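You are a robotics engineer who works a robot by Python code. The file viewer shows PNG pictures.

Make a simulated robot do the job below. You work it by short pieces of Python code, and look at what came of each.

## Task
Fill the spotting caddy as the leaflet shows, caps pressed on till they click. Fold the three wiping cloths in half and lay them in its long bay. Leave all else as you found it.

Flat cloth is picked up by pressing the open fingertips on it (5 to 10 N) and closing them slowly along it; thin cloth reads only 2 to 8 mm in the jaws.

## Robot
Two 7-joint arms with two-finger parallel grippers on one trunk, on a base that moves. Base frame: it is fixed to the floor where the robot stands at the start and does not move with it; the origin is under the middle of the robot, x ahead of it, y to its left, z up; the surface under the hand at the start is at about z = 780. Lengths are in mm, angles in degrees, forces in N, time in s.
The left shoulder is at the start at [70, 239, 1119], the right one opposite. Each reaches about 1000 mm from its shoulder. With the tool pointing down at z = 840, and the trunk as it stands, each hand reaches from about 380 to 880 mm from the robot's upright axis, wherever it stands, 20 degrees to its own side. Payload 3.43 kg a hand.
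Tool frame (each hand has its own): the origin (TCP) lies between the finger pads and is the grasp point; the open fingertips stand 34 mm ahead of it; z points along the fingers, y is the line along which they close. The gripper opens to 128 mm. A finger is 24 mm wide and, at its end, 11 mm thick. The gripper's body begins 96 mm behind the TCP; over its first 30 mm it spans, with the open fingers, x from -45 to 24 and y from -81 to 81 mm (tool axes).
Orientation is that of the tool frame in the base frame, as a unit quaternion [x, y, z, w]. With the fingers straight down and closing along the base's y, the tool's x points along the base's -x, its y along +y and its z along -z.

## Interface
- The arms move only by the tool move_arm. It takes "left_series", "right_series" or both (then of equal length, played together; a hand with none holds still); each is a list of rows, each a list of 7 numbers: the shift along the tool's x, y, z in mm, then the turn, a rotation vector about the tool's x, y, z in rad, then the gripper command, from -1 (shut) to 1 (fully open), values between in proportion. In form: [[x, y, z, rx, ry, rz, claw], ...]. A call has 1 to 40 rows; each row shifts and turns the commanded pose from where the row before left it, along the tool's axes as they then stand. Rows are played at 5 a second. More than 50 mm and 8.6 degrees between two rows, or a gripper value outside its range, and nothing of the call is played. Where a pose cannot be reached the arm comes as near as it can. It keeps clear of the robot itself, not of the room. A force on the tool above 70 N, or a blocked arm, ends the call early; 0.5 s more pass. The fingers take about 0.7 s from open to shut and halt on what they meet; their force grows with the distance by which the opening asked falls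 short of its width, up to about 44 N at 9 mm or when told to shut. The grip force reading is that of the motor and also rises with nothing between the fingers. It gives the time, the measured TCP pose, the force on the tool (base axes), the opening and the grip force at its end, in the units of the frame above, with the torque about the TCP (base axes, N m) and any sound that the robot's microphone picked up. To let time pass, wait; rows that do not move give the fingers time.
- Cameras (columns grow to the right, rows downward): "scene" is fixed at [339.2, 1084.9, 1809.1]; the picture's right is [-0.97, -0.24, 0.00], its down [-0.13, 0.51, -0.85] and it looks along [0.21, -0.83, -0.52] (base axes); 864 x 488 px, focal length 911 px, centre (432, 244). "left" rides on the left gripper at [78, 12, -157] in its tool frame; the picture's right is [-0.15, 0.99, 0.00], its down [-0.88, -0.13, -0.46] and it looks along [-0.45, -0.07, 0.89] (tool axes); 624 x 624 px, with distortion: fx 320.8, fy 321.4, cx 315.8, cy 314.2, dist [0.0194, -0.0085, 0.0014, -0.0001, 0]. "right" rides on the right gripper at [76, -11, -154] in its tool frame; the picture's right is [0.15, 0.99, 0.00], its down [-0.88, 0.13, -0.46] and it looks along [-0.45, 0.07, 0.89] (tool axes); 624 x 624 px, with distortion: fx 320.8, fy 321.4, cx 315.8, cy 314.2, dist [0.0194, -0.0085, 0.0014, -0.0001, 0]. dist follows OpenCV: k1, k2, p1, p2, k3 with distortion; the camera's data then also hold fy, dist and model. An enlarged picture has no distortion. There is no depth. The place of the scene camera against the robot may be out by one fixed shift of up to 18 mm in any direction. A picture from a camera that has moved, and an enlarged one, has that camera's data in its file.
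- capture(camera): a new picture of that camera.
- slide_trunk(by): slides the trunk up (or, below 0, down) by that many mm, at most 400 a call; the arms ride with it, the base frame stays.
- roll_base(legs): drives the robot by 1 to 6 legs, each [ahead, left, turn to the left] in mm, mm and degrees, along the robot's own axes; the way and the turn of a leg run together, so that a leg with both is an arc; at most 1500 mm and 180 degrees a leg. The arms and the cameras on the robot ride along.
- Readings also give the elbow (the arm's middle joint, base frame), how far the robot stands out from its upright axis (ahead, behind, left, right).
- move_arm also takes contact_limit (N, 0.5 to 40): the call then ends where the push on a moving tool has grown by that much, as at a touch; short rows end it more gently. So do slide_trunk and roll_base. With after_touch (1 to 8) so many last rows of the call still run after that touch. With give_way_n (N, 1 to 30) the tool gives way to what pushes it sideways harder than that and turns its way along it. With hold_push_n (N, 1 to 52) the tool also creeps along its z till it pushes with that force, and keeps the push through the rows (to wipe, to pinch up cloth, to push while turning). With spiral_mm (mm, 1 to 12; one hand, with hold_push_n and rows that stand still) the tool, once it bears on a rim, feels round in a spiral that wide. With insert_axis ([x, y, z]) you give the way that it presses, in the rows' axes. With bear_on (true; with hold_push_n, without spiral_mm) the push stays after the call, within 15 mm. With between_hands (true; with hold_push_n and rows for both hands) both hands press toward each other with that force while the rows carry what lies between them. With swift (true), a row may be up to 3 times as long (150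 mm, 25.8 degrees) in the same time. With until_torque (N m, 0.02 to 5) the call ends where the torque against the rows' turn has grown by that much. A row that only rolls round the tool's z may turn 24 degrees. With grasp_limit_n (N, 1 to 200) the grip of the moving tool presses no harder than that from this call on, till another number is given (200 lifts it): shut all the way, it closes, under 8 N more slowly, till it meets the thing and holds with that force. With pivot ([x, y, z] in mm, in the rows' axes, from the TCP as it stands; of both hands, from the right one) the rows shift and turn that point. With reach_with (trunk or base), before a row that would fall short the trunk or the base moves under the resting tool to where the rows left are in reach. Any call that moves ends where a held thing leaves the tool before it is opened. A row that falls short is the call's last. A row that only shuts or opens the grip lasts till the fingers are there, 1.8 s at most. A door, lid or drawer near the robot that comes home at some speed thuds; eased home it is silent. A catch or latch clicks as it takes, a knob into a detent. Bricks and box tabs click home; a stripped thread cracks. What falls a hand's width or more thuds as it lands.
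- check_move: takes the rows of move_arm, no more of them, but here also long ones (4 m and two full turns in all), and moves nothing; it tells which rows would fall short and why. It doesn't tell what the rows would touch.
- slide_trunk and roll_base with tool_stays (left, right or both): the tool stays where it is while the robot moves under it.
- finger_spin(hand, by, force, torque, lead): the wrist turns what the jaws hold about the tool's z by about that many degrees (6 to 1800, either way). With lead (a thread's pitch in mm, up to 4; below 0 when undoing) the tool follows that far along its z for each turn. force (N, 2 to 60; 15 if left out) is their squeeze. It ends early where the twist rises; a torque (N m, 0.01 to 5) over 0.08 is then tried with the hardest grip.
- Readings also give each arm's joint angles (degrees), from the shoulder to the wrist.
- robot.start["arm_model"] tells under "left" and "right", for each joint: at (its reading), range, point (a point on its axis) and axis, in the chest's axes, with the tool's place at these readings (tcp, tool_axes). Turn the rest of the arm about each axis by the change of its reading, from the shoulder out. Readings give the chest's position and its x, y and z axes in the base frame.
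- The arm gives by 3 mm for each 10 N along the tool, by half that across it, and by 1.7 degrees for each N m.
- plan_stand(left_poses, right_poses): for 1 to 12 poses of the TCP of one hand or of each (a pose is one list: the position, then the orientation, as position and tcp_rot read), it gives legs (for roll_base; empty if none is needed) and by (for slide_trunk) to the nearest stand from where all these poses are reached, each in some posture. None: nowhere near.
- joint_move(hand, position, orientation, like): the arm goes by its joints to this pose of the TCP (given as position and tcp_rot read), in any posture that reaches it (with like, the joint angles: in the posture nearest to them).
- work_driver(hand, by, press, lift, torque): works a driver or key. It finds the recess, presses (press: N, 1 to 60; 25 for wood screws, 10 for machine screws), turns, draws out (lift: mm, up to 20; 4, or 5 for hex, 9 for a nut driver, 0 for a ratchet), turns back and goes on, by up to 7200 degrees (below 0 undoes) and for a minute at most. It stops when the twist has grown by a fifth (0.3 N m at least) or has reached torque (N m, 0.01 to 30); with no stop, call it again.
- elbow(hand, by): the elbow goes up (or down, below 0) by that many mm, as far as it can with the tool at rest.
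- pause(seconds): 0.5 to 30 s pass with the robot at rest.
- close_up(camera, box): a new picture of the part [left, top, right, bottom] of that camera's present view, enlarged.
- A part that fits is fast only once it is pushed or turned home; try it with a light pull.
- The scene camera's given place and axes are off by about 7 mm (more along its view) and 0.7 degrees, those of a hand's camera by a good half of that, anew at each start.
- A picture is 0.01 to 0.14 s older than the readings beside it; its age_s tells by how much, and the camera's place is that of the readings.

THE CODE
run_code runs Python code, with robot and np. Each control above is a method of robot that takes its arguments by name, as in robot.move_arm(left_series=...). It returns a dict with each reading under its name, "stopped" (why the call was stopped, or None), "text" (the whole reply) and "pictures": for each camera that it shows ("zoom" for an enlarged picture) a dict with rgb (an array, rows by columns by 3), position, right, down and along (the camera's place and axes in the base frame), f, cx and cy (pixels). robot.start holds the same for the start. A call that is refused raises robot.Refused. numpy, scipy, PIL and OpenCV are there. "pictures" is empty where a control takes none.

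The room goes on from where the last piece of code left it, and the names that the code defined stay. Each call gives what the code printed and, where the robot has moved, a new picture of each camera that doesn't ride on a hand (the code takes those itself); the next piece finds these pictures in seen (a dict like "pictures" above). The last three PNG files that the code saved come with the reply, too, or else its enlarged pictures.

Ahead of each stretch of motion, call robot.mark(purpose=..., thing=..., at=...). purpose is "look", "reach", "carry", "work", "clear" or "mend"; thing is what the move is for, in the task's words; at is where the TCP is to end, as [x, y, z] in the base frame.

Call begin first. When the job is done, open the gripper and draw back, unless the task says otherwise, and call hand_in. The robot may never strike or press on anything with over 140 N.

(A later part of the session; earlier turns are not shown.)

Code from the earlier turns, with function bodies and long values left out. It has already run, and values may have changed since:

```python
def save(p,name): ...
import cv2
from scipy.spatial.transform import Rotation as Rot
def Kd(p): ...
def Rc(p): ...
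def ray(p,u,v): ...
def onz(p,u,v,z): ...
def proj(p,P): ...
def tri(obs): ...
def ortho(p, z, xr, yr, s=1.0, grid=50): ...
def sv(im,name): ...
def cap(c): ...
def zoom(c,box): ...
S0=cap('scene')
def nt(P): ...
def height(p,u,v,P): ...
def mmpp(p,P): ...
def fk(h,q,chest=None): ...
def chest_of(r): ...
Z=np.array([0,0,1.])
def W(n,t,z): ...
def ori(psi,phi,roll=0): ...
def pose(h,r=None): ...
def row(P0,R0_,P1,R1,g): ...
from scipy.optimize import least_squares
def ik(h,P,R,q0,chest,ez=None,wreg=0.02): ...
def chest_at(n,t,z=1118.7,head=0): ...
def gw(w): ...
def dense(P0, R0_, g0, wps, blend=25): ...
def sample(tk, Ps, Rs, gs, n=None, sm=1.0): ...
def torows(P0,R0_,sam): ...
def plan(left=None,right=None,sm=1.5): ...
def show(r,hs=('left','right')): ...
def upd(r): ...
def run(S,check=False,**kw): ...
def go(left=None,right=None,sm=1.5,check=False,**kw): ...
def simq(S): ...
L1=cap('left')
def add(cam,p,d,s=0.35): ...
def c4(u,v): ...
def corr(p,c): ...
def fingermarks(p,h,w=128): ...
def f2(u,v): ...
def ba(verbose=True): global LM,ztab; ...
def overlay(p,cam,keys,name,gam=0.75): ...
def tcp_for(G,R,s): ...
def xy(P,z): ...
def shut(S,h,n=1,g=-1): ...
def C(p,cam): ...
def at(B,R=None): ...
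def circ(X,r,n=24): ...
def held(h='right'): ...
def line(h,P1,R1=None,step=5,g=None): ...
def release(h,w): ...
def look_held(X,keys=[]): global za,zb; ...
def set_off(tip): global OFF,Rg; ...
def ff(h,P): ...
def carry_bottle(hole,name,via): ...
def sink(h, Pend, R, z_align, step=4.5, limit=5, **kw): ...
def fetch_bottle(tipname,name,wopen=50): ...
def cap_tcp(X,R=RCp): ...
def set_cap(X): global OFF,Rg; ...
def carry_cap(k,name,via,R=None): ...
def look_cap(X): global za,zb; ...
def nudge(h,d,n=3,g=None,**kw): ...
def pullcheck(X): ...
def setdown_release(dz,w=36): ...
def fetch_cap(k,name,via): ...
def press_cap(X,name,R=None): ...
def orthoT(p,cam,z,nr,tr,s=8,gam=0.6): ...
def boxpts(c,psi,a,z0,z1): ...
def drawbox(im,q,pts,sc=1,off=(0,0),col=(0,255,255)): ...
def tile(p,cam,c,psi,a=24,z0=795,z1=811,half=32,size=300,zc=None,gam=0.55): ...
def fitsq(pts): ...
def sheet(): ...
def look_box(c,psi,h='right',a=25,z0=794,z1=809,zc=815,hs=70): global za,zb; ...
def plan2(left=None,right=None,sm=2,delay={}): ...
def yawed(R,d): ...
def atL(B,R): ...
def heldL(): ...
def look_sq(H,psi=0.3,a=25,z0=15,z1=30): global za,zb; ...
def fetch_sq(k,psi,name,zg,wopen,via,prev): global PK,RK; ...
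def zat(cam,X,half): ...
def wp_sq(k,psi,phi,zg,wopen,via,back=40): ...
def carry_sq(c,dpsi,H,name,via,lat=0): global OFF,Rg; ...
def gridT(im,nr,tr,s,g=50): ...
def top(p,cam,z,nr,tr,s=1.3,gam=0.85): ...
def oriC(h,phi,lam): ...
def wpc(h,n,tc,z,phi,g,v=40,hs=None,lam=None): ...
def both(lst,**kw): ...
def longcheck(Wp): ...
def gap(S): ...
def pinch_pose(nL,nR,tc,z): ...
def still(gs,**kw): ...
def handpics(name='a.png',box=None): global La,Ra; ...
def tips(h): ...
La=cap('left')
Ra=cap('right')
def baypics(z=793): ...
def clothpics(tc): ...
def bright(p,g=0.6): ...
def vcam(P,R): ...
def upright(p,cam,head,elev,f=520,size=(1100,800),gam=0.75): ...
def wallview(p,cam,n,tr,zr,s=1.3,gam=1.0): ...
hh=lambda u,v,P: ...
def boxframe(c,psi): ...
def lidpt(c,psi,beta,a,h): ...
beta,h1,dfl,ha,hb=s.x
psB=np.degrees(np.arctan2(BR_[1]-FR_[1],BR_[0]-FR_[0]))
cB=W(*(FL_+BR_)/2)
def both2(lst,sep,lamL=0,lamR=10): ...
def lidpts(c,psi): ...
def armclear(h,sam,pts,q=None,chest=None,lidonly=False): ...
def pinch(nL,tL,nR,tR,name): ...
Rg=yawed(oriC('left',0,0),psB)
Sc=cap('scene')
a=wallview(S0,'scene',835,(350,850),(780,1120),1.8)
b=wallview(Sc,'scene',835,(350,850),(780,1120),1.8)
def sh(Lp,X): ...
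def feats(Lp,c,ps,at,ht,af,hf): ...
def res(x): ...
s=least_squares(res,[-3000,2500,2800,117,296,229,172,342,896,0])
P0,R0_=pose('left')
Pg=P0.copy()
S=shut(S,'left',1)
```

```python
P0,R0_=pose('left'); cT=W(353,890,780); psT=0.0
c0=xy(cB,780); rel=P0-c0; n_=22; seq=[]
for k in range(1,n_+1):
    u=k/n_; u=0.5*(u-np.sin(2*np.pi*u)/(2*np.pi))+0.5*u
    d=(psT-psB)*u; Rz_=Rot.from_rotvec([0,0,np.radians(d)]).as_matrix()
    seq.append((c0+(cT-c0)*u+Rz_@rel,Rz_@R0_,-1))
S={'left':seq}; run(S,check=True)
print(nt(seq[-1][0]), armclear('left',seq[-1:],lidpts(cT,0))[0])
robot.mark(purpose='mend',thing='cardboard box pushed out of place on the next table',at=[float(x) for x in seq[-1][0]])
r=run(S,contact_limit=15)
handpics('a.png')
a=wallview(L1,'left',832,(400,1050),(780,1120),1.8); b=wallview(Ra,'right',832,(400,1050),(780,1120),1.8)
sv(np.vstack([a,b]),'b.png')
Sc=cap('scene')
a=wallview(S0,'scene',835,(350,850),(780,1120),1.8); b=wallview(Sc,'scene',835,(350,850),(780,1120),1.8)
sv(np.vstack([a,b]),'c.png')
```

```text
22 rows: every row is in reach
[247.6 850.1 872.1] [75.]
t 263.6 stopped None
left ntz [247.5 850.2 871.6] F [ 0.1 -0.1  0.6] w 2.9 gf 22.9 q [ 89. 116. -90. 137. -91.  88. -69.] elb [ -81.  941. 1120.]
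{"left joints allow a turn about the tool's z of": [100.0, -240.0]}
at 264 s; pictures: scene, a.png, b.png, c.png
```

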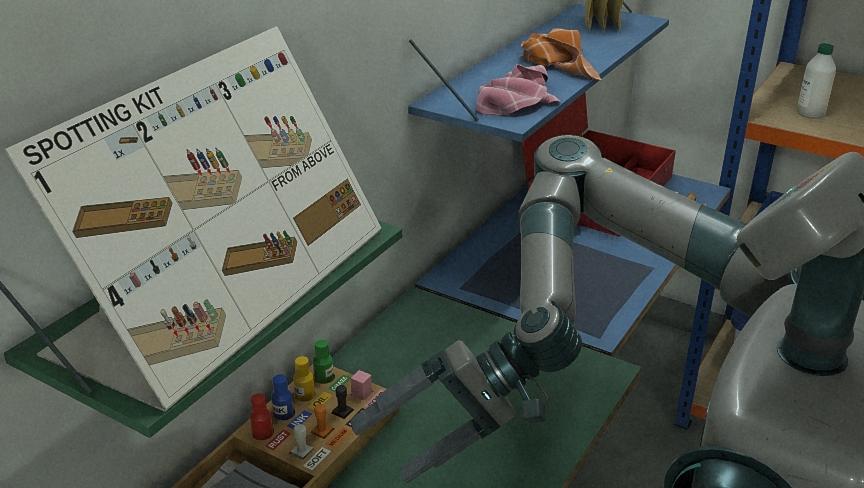

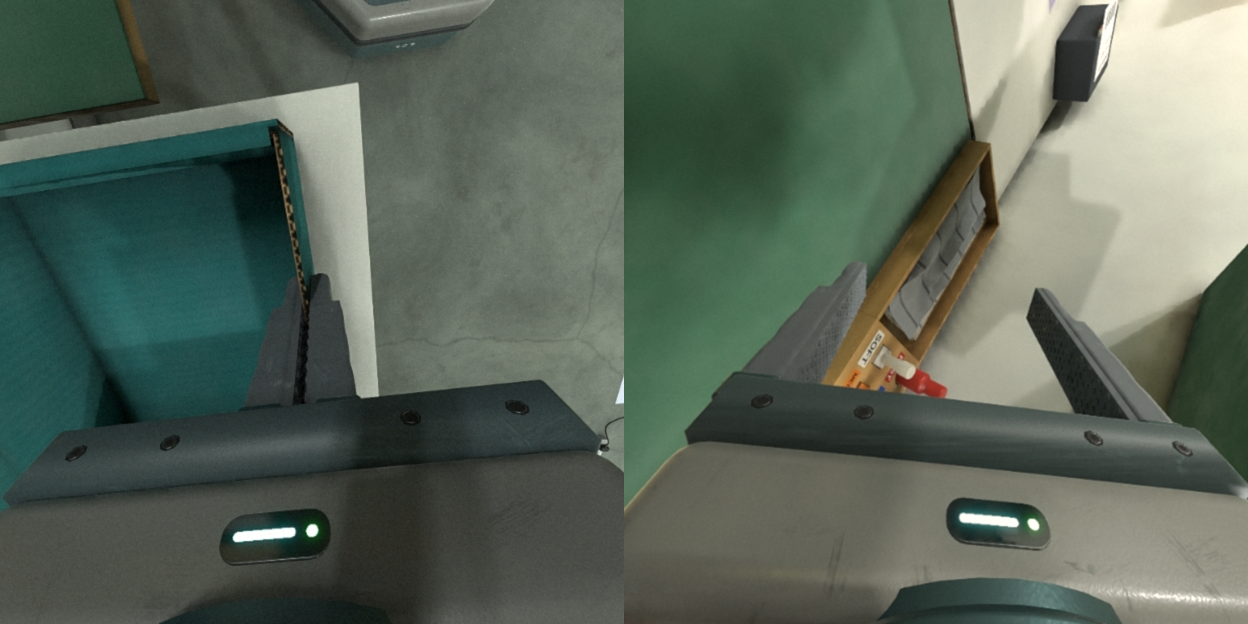

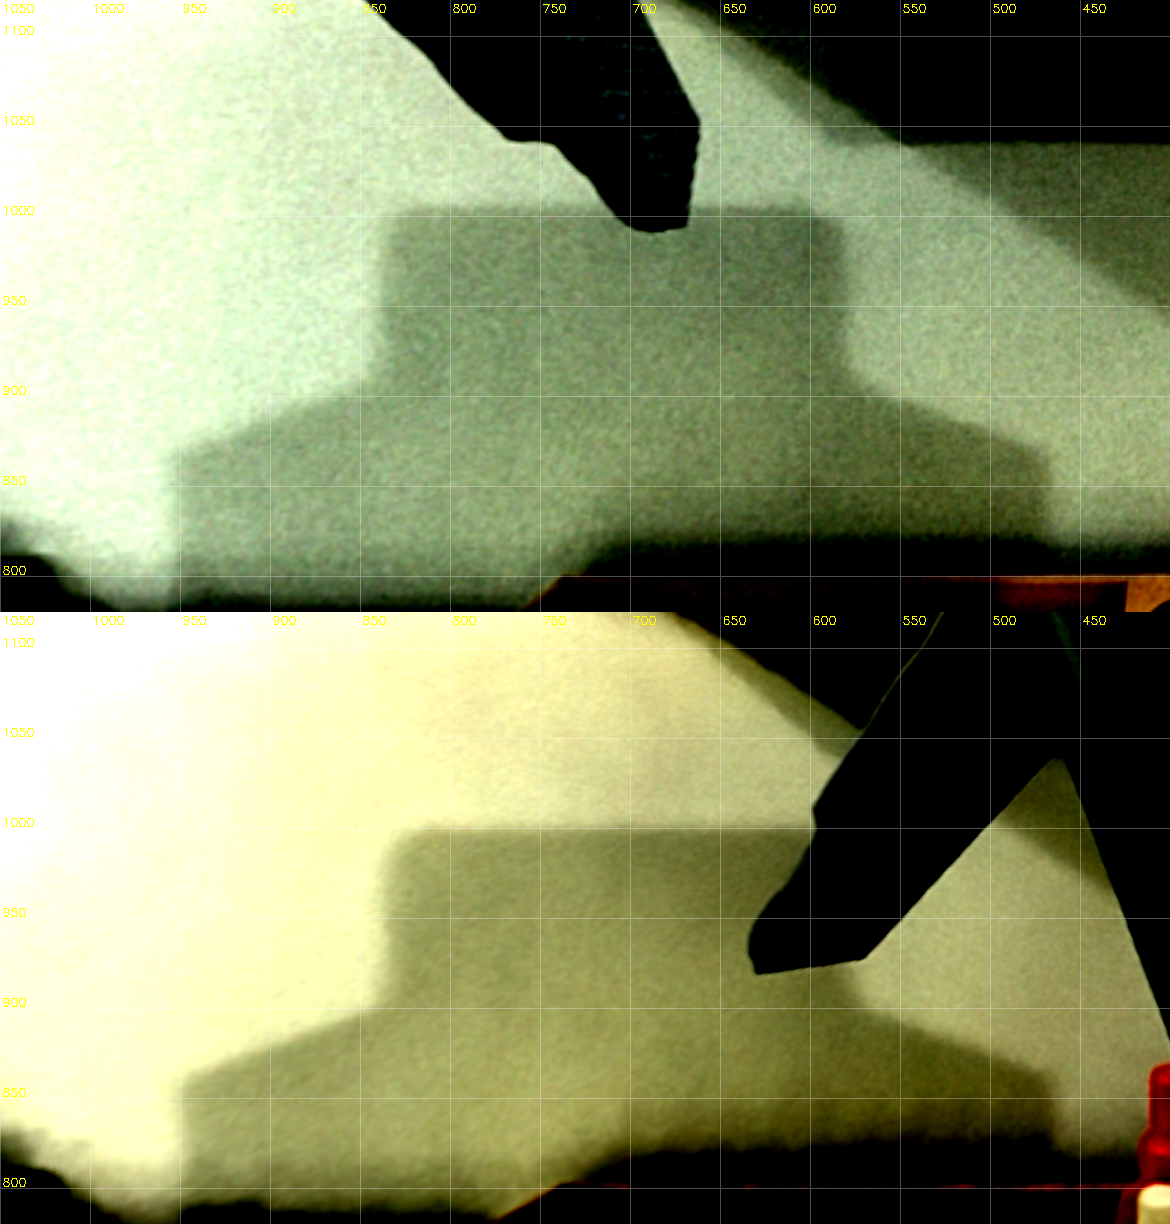

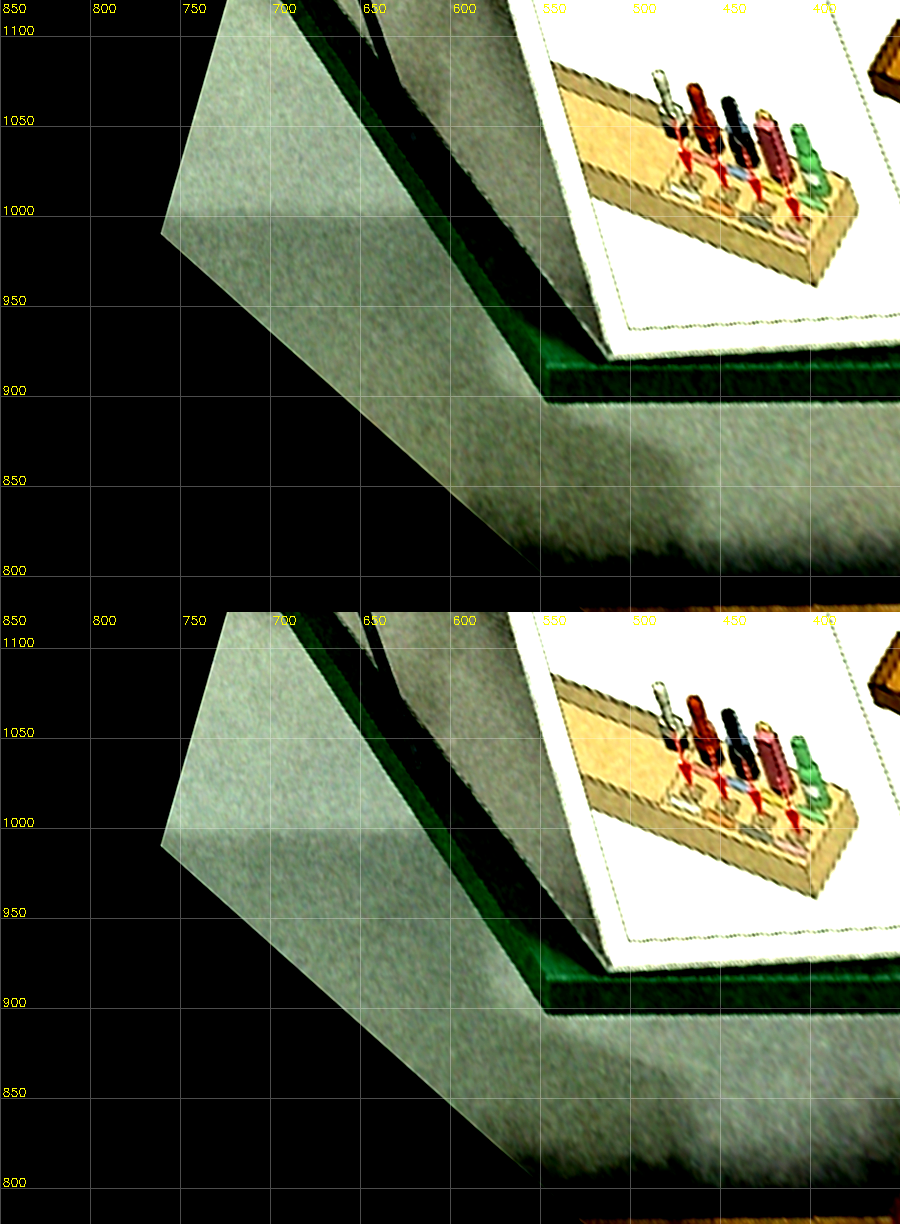

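```python
P0,R0_=pose('left'); Pe=W(205,845,1020)
S=plan(left=[(P0+Z*70,R0_,gw(80),25),(Pe,R0_,gw(120),30)],sm=2)
S={'left':[(P0,R0_,gw(30))]+[(P,R,max(g,gw(40))) for P,R,g in S['left']]}
simq(S); run(S,check=True)
robot.mark(purpose='clear',thing='cardboard box',at=[float(x) for x in Pe])
r=run(S)
handpics('a.png')
zz=zoom('scene',[165,320,425,488]); sv(bright(zz,0.7),'b.png')
Rz=zoom('right',[180,120,460,400]); sv(bright(Rz,0.7),'c.png')
print(r['text'])
```

```text
left 0 [ 88. 115. -91. 137. -91.  88. -68.] 0.0 elb [ -77.  946. 1118.] wr [ 247.  851. 1108.]
left 4 [ 91. 115. -78. 136. -81.  99. -68.] 0.0 elb [ -76.  947. 1118.] wr [ 242.  850. 1180.]
left 8 [ 93. 116. -63. 136. -68. 112. -66.] 0.0 elb [ -90.  941. 1120.] wr [ 204.  846. 1256.]
9 rows: every row is in reach
t 266.6 stopped None
left ntz [ 205.1  844.6 1019.5] F [ 0.6  0.5 -0.1] w 120.1 gf 0.1 q [ 75. 122. -54. 136. -68.  99. -72.] elb [-121.  916. 1189.]
{"left joints allow a turn about the tool's z of": [100.0, -260.0]}
time_s: 266.6
left_position: [452.2, 742.3, 1019.5]
left_tcp_rot: [-0.591, 0.807, -0.001, 0.002]
left_force: [0.7, 0.3, -0.1]
left_wrist_torque: [-0.04, 0.13, -0.02]
left_grip_width: 120.1
left_grasp_force: 0.1
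left_joint angles: [75.0, 122.5, -54.5, 136.1, -68.1, 99.3, -71.7]
left_elbow: [163.0, 910.0, 1189.0]
right_position: [600.8, 238.9, 955.5]
right_tcp_rot: [0.437, 0.757, 0.421, 0.241]
right_force: [0.4, 1.9, 0.2]
right_wrist_torque: [-0.16, 0.02, -0.16]
right_grip_width: 110.2
right_grasp_force: 0.2
right_joint angles: [95.6, 18.7, -102.8, 136.2, -154.4, 66.4, -0.8]
right_elbow: [446.0, -193.0, 1151.0]
left joints allow a turn about the tool's z of: [100.0, -260.0]
trunk travel left (down, up): [-597.0, 343.0]
robot x, y, heading: [92.2, 284.6, -18.0]
stands out: [560.0, 300.0, 700.0, 420.0]
chest position: [95.6, 287.4, 1116.7]
chest axes: [[0.9509, -0.3094, -0.002], [0.3094, 0.9509, -0.0017], [0.0025, 0.001, 1.0]]
at 267 s; pictures: scene, a.png, b.png, c.png
```

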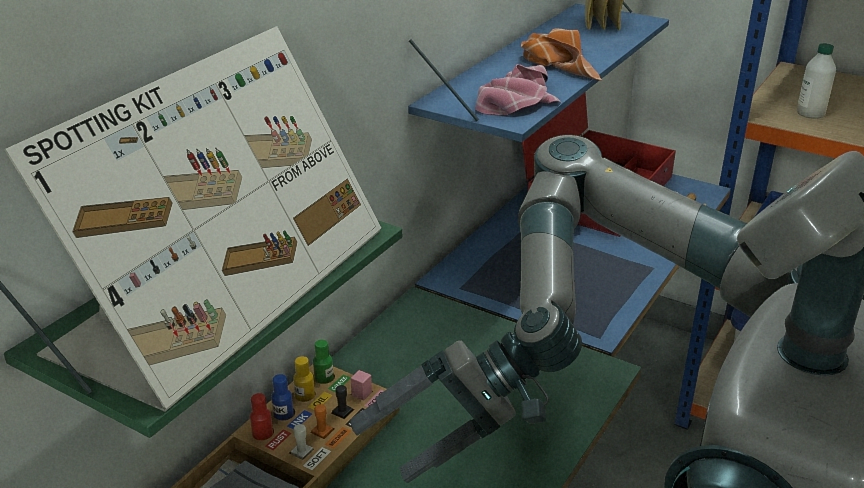

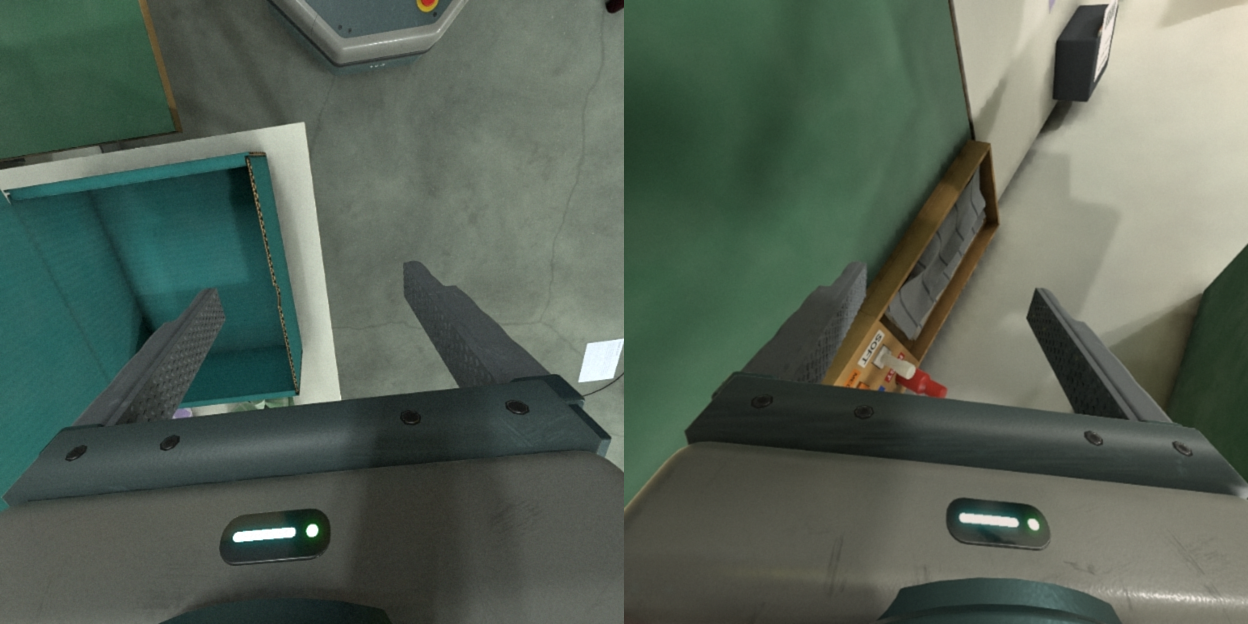

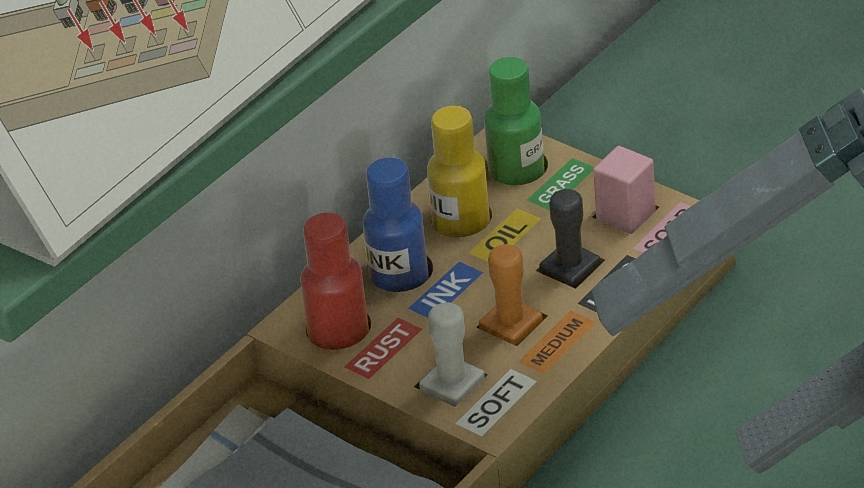

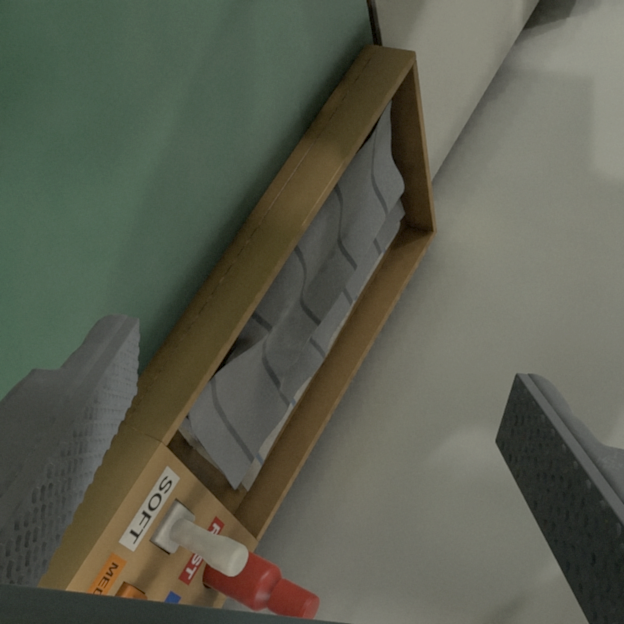

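```python
Rz=zoom('right',[240,150,400,350])
sv(upright(Rz,'right',31,-28,f=2000,size=(1300,650),gam=0.55)['rgb'],'a.png')
Lz=zoom('left',[150,340,350,440]); sv(bright(Lz,0.7),'b.png')
Rz2=zoom('right',[330,0,530,150]); sv(bright(Rz2,0.8),'c.png')
print(nt(onz(C(La,'left'),183,413,781)),nt(onz(C(La,'left'),275,403,781)))
```

```text
[ 458.8 1117.   781. ] [ 304.4 1116.5  781. ]
at 267 s; pictures: a.png, b.png, c.png
```

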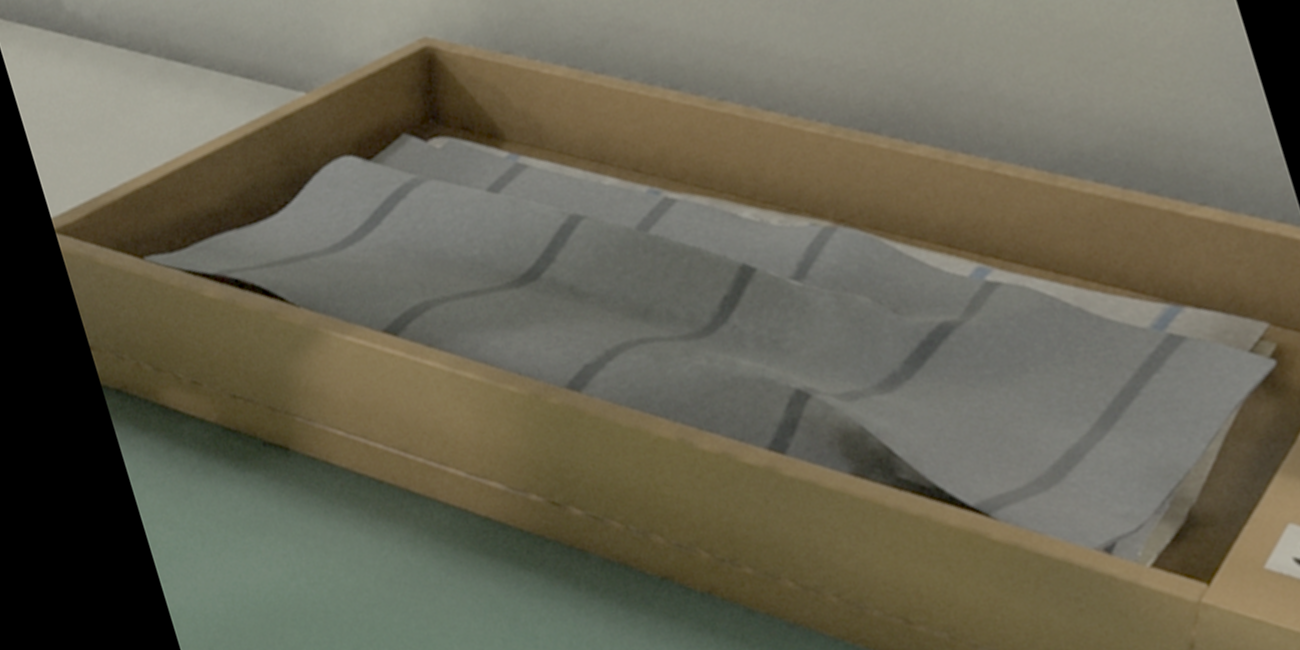

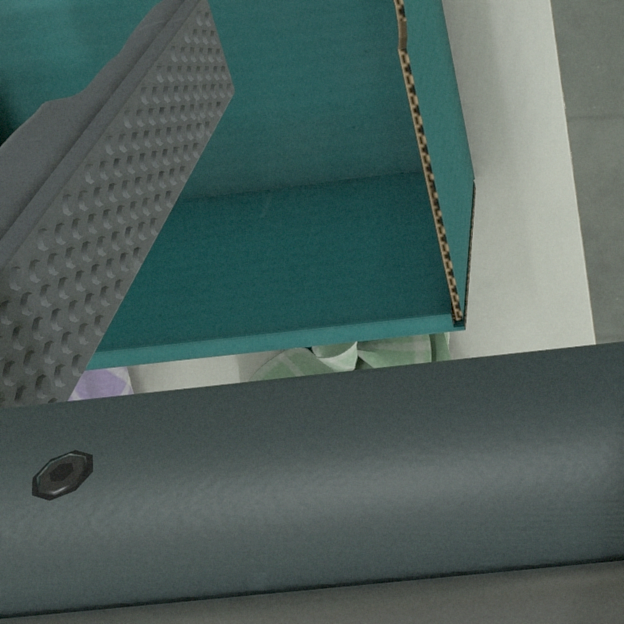

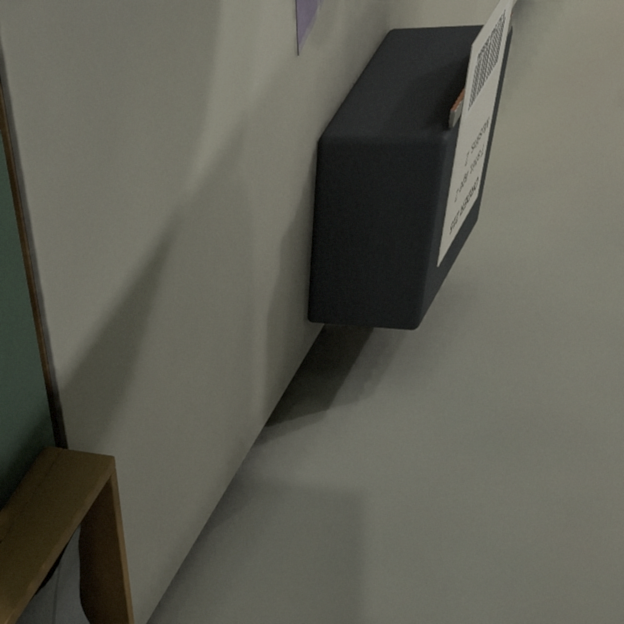

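```python
U=upright(Rz,'right',31,-28,f=2000,size=(1300,650),gam=0.55)
def ont(u,v,t):
    o_,w=ray(U,u,v); a=nt(o_); d=nt(o_+1000*w)-a; return (a+d*(t-a[1])/d[1]).round(0)
def onn(u,v,n):
    o_,w=ray(U,u,v); a=nt(o_); d=nt(o_+1000*w)-a; return (a+d*(n-a[0])/d[0]).round(0)
print('rim corner',nt(onz(U,425,38,816)), 'front-left',nt(onz(U,55,230,816)))
for nm,u,v,n in [('crest end',345,155,716),('crest s1',420,180,716),('crest s2',580,217,716),('crest s3',750,266,716),('hump s4',803,392,672),('far s1',520,164,765),('far s2',670,198,767),('far s3',830,227,770),('far s4',992,283,767),('far s5',1177,336,763),('far right',1276,360,762),('near left',145,258,655)]:
    print(nm,onn(u,v,n))
for nm,u,v,t in [('crest s1',420,180,655),('crest s2',580,217,606),('crest s3',750,266,557),('hump s4',803,392,512)]:
    print(nm,ont(u,v,t))
```

```text
rim corner [802.8 715.4 816. ] front-left [644.4 710.7 816. ]
crest end [716. 677. 817.]
crest s1 [716. 652. 816.]
crest s2 [716. 603. 817.]
crest s3 [716. 555. 816.]
hump s4 [672. 518. 813.]
far s1 [765. 655. 801.]
far s2 [767. 607. 801.]
far s3 [770. 560. 803.]
far s4 [767. 513. 800.]
far s5 [763. 464. 800.]
far right [762. 440. 801.]
near left [655. 692. 809.]
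crest s1 [719. 655. 814.]
crest s2 [721. 606. 814.]
crest s3 [721. 557. 813.]
hump s4 [660. 512. 821.]
at 267 s; pictures: none, as the robot has not moved
```

```python
Sc=cap('scene')
A=cv2.GaussianBlur(np.asarray(S0['rgb']).astype(np.float32),(0,0),1.2);B_=cv2.GaussianBlur(np.asarray(Sc['rgb']).astype(np.float32),(0,0),1.2)
B_*=np.median(A[:150,:300].reshape(-1,3)/B_[:150,:300].reshape(-1,3),axis=0)
D=np.clip(np.abs(A-B_).max(2)*5,0,255).astype(np.uint8)
sv(cv2.resize(D,None,fx=1.5,fy=1.5),'a.png')
zz=zoom('scene',[60,20,400,330]); sv(bright(zz,0.8),'b.png')
```

```text
at 267 s; pictures: a.png, b.png
```

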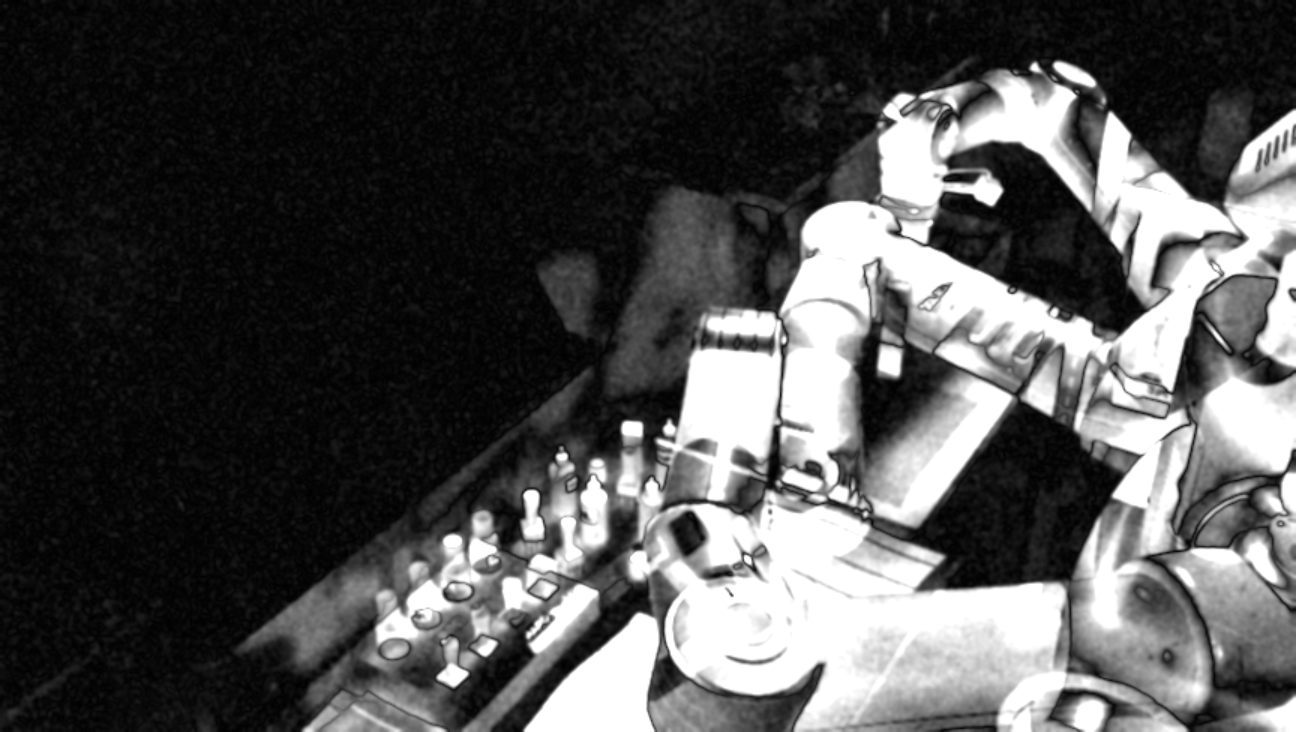

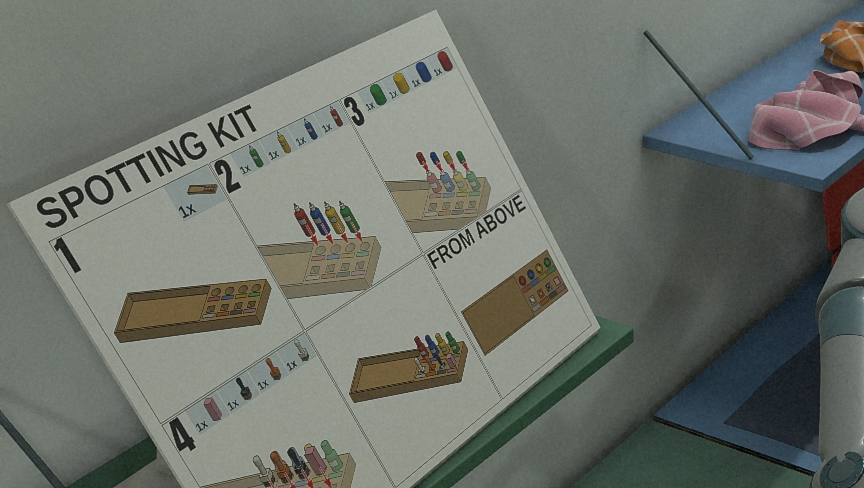

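Request:
hand_in()

```text
Handed in.
```

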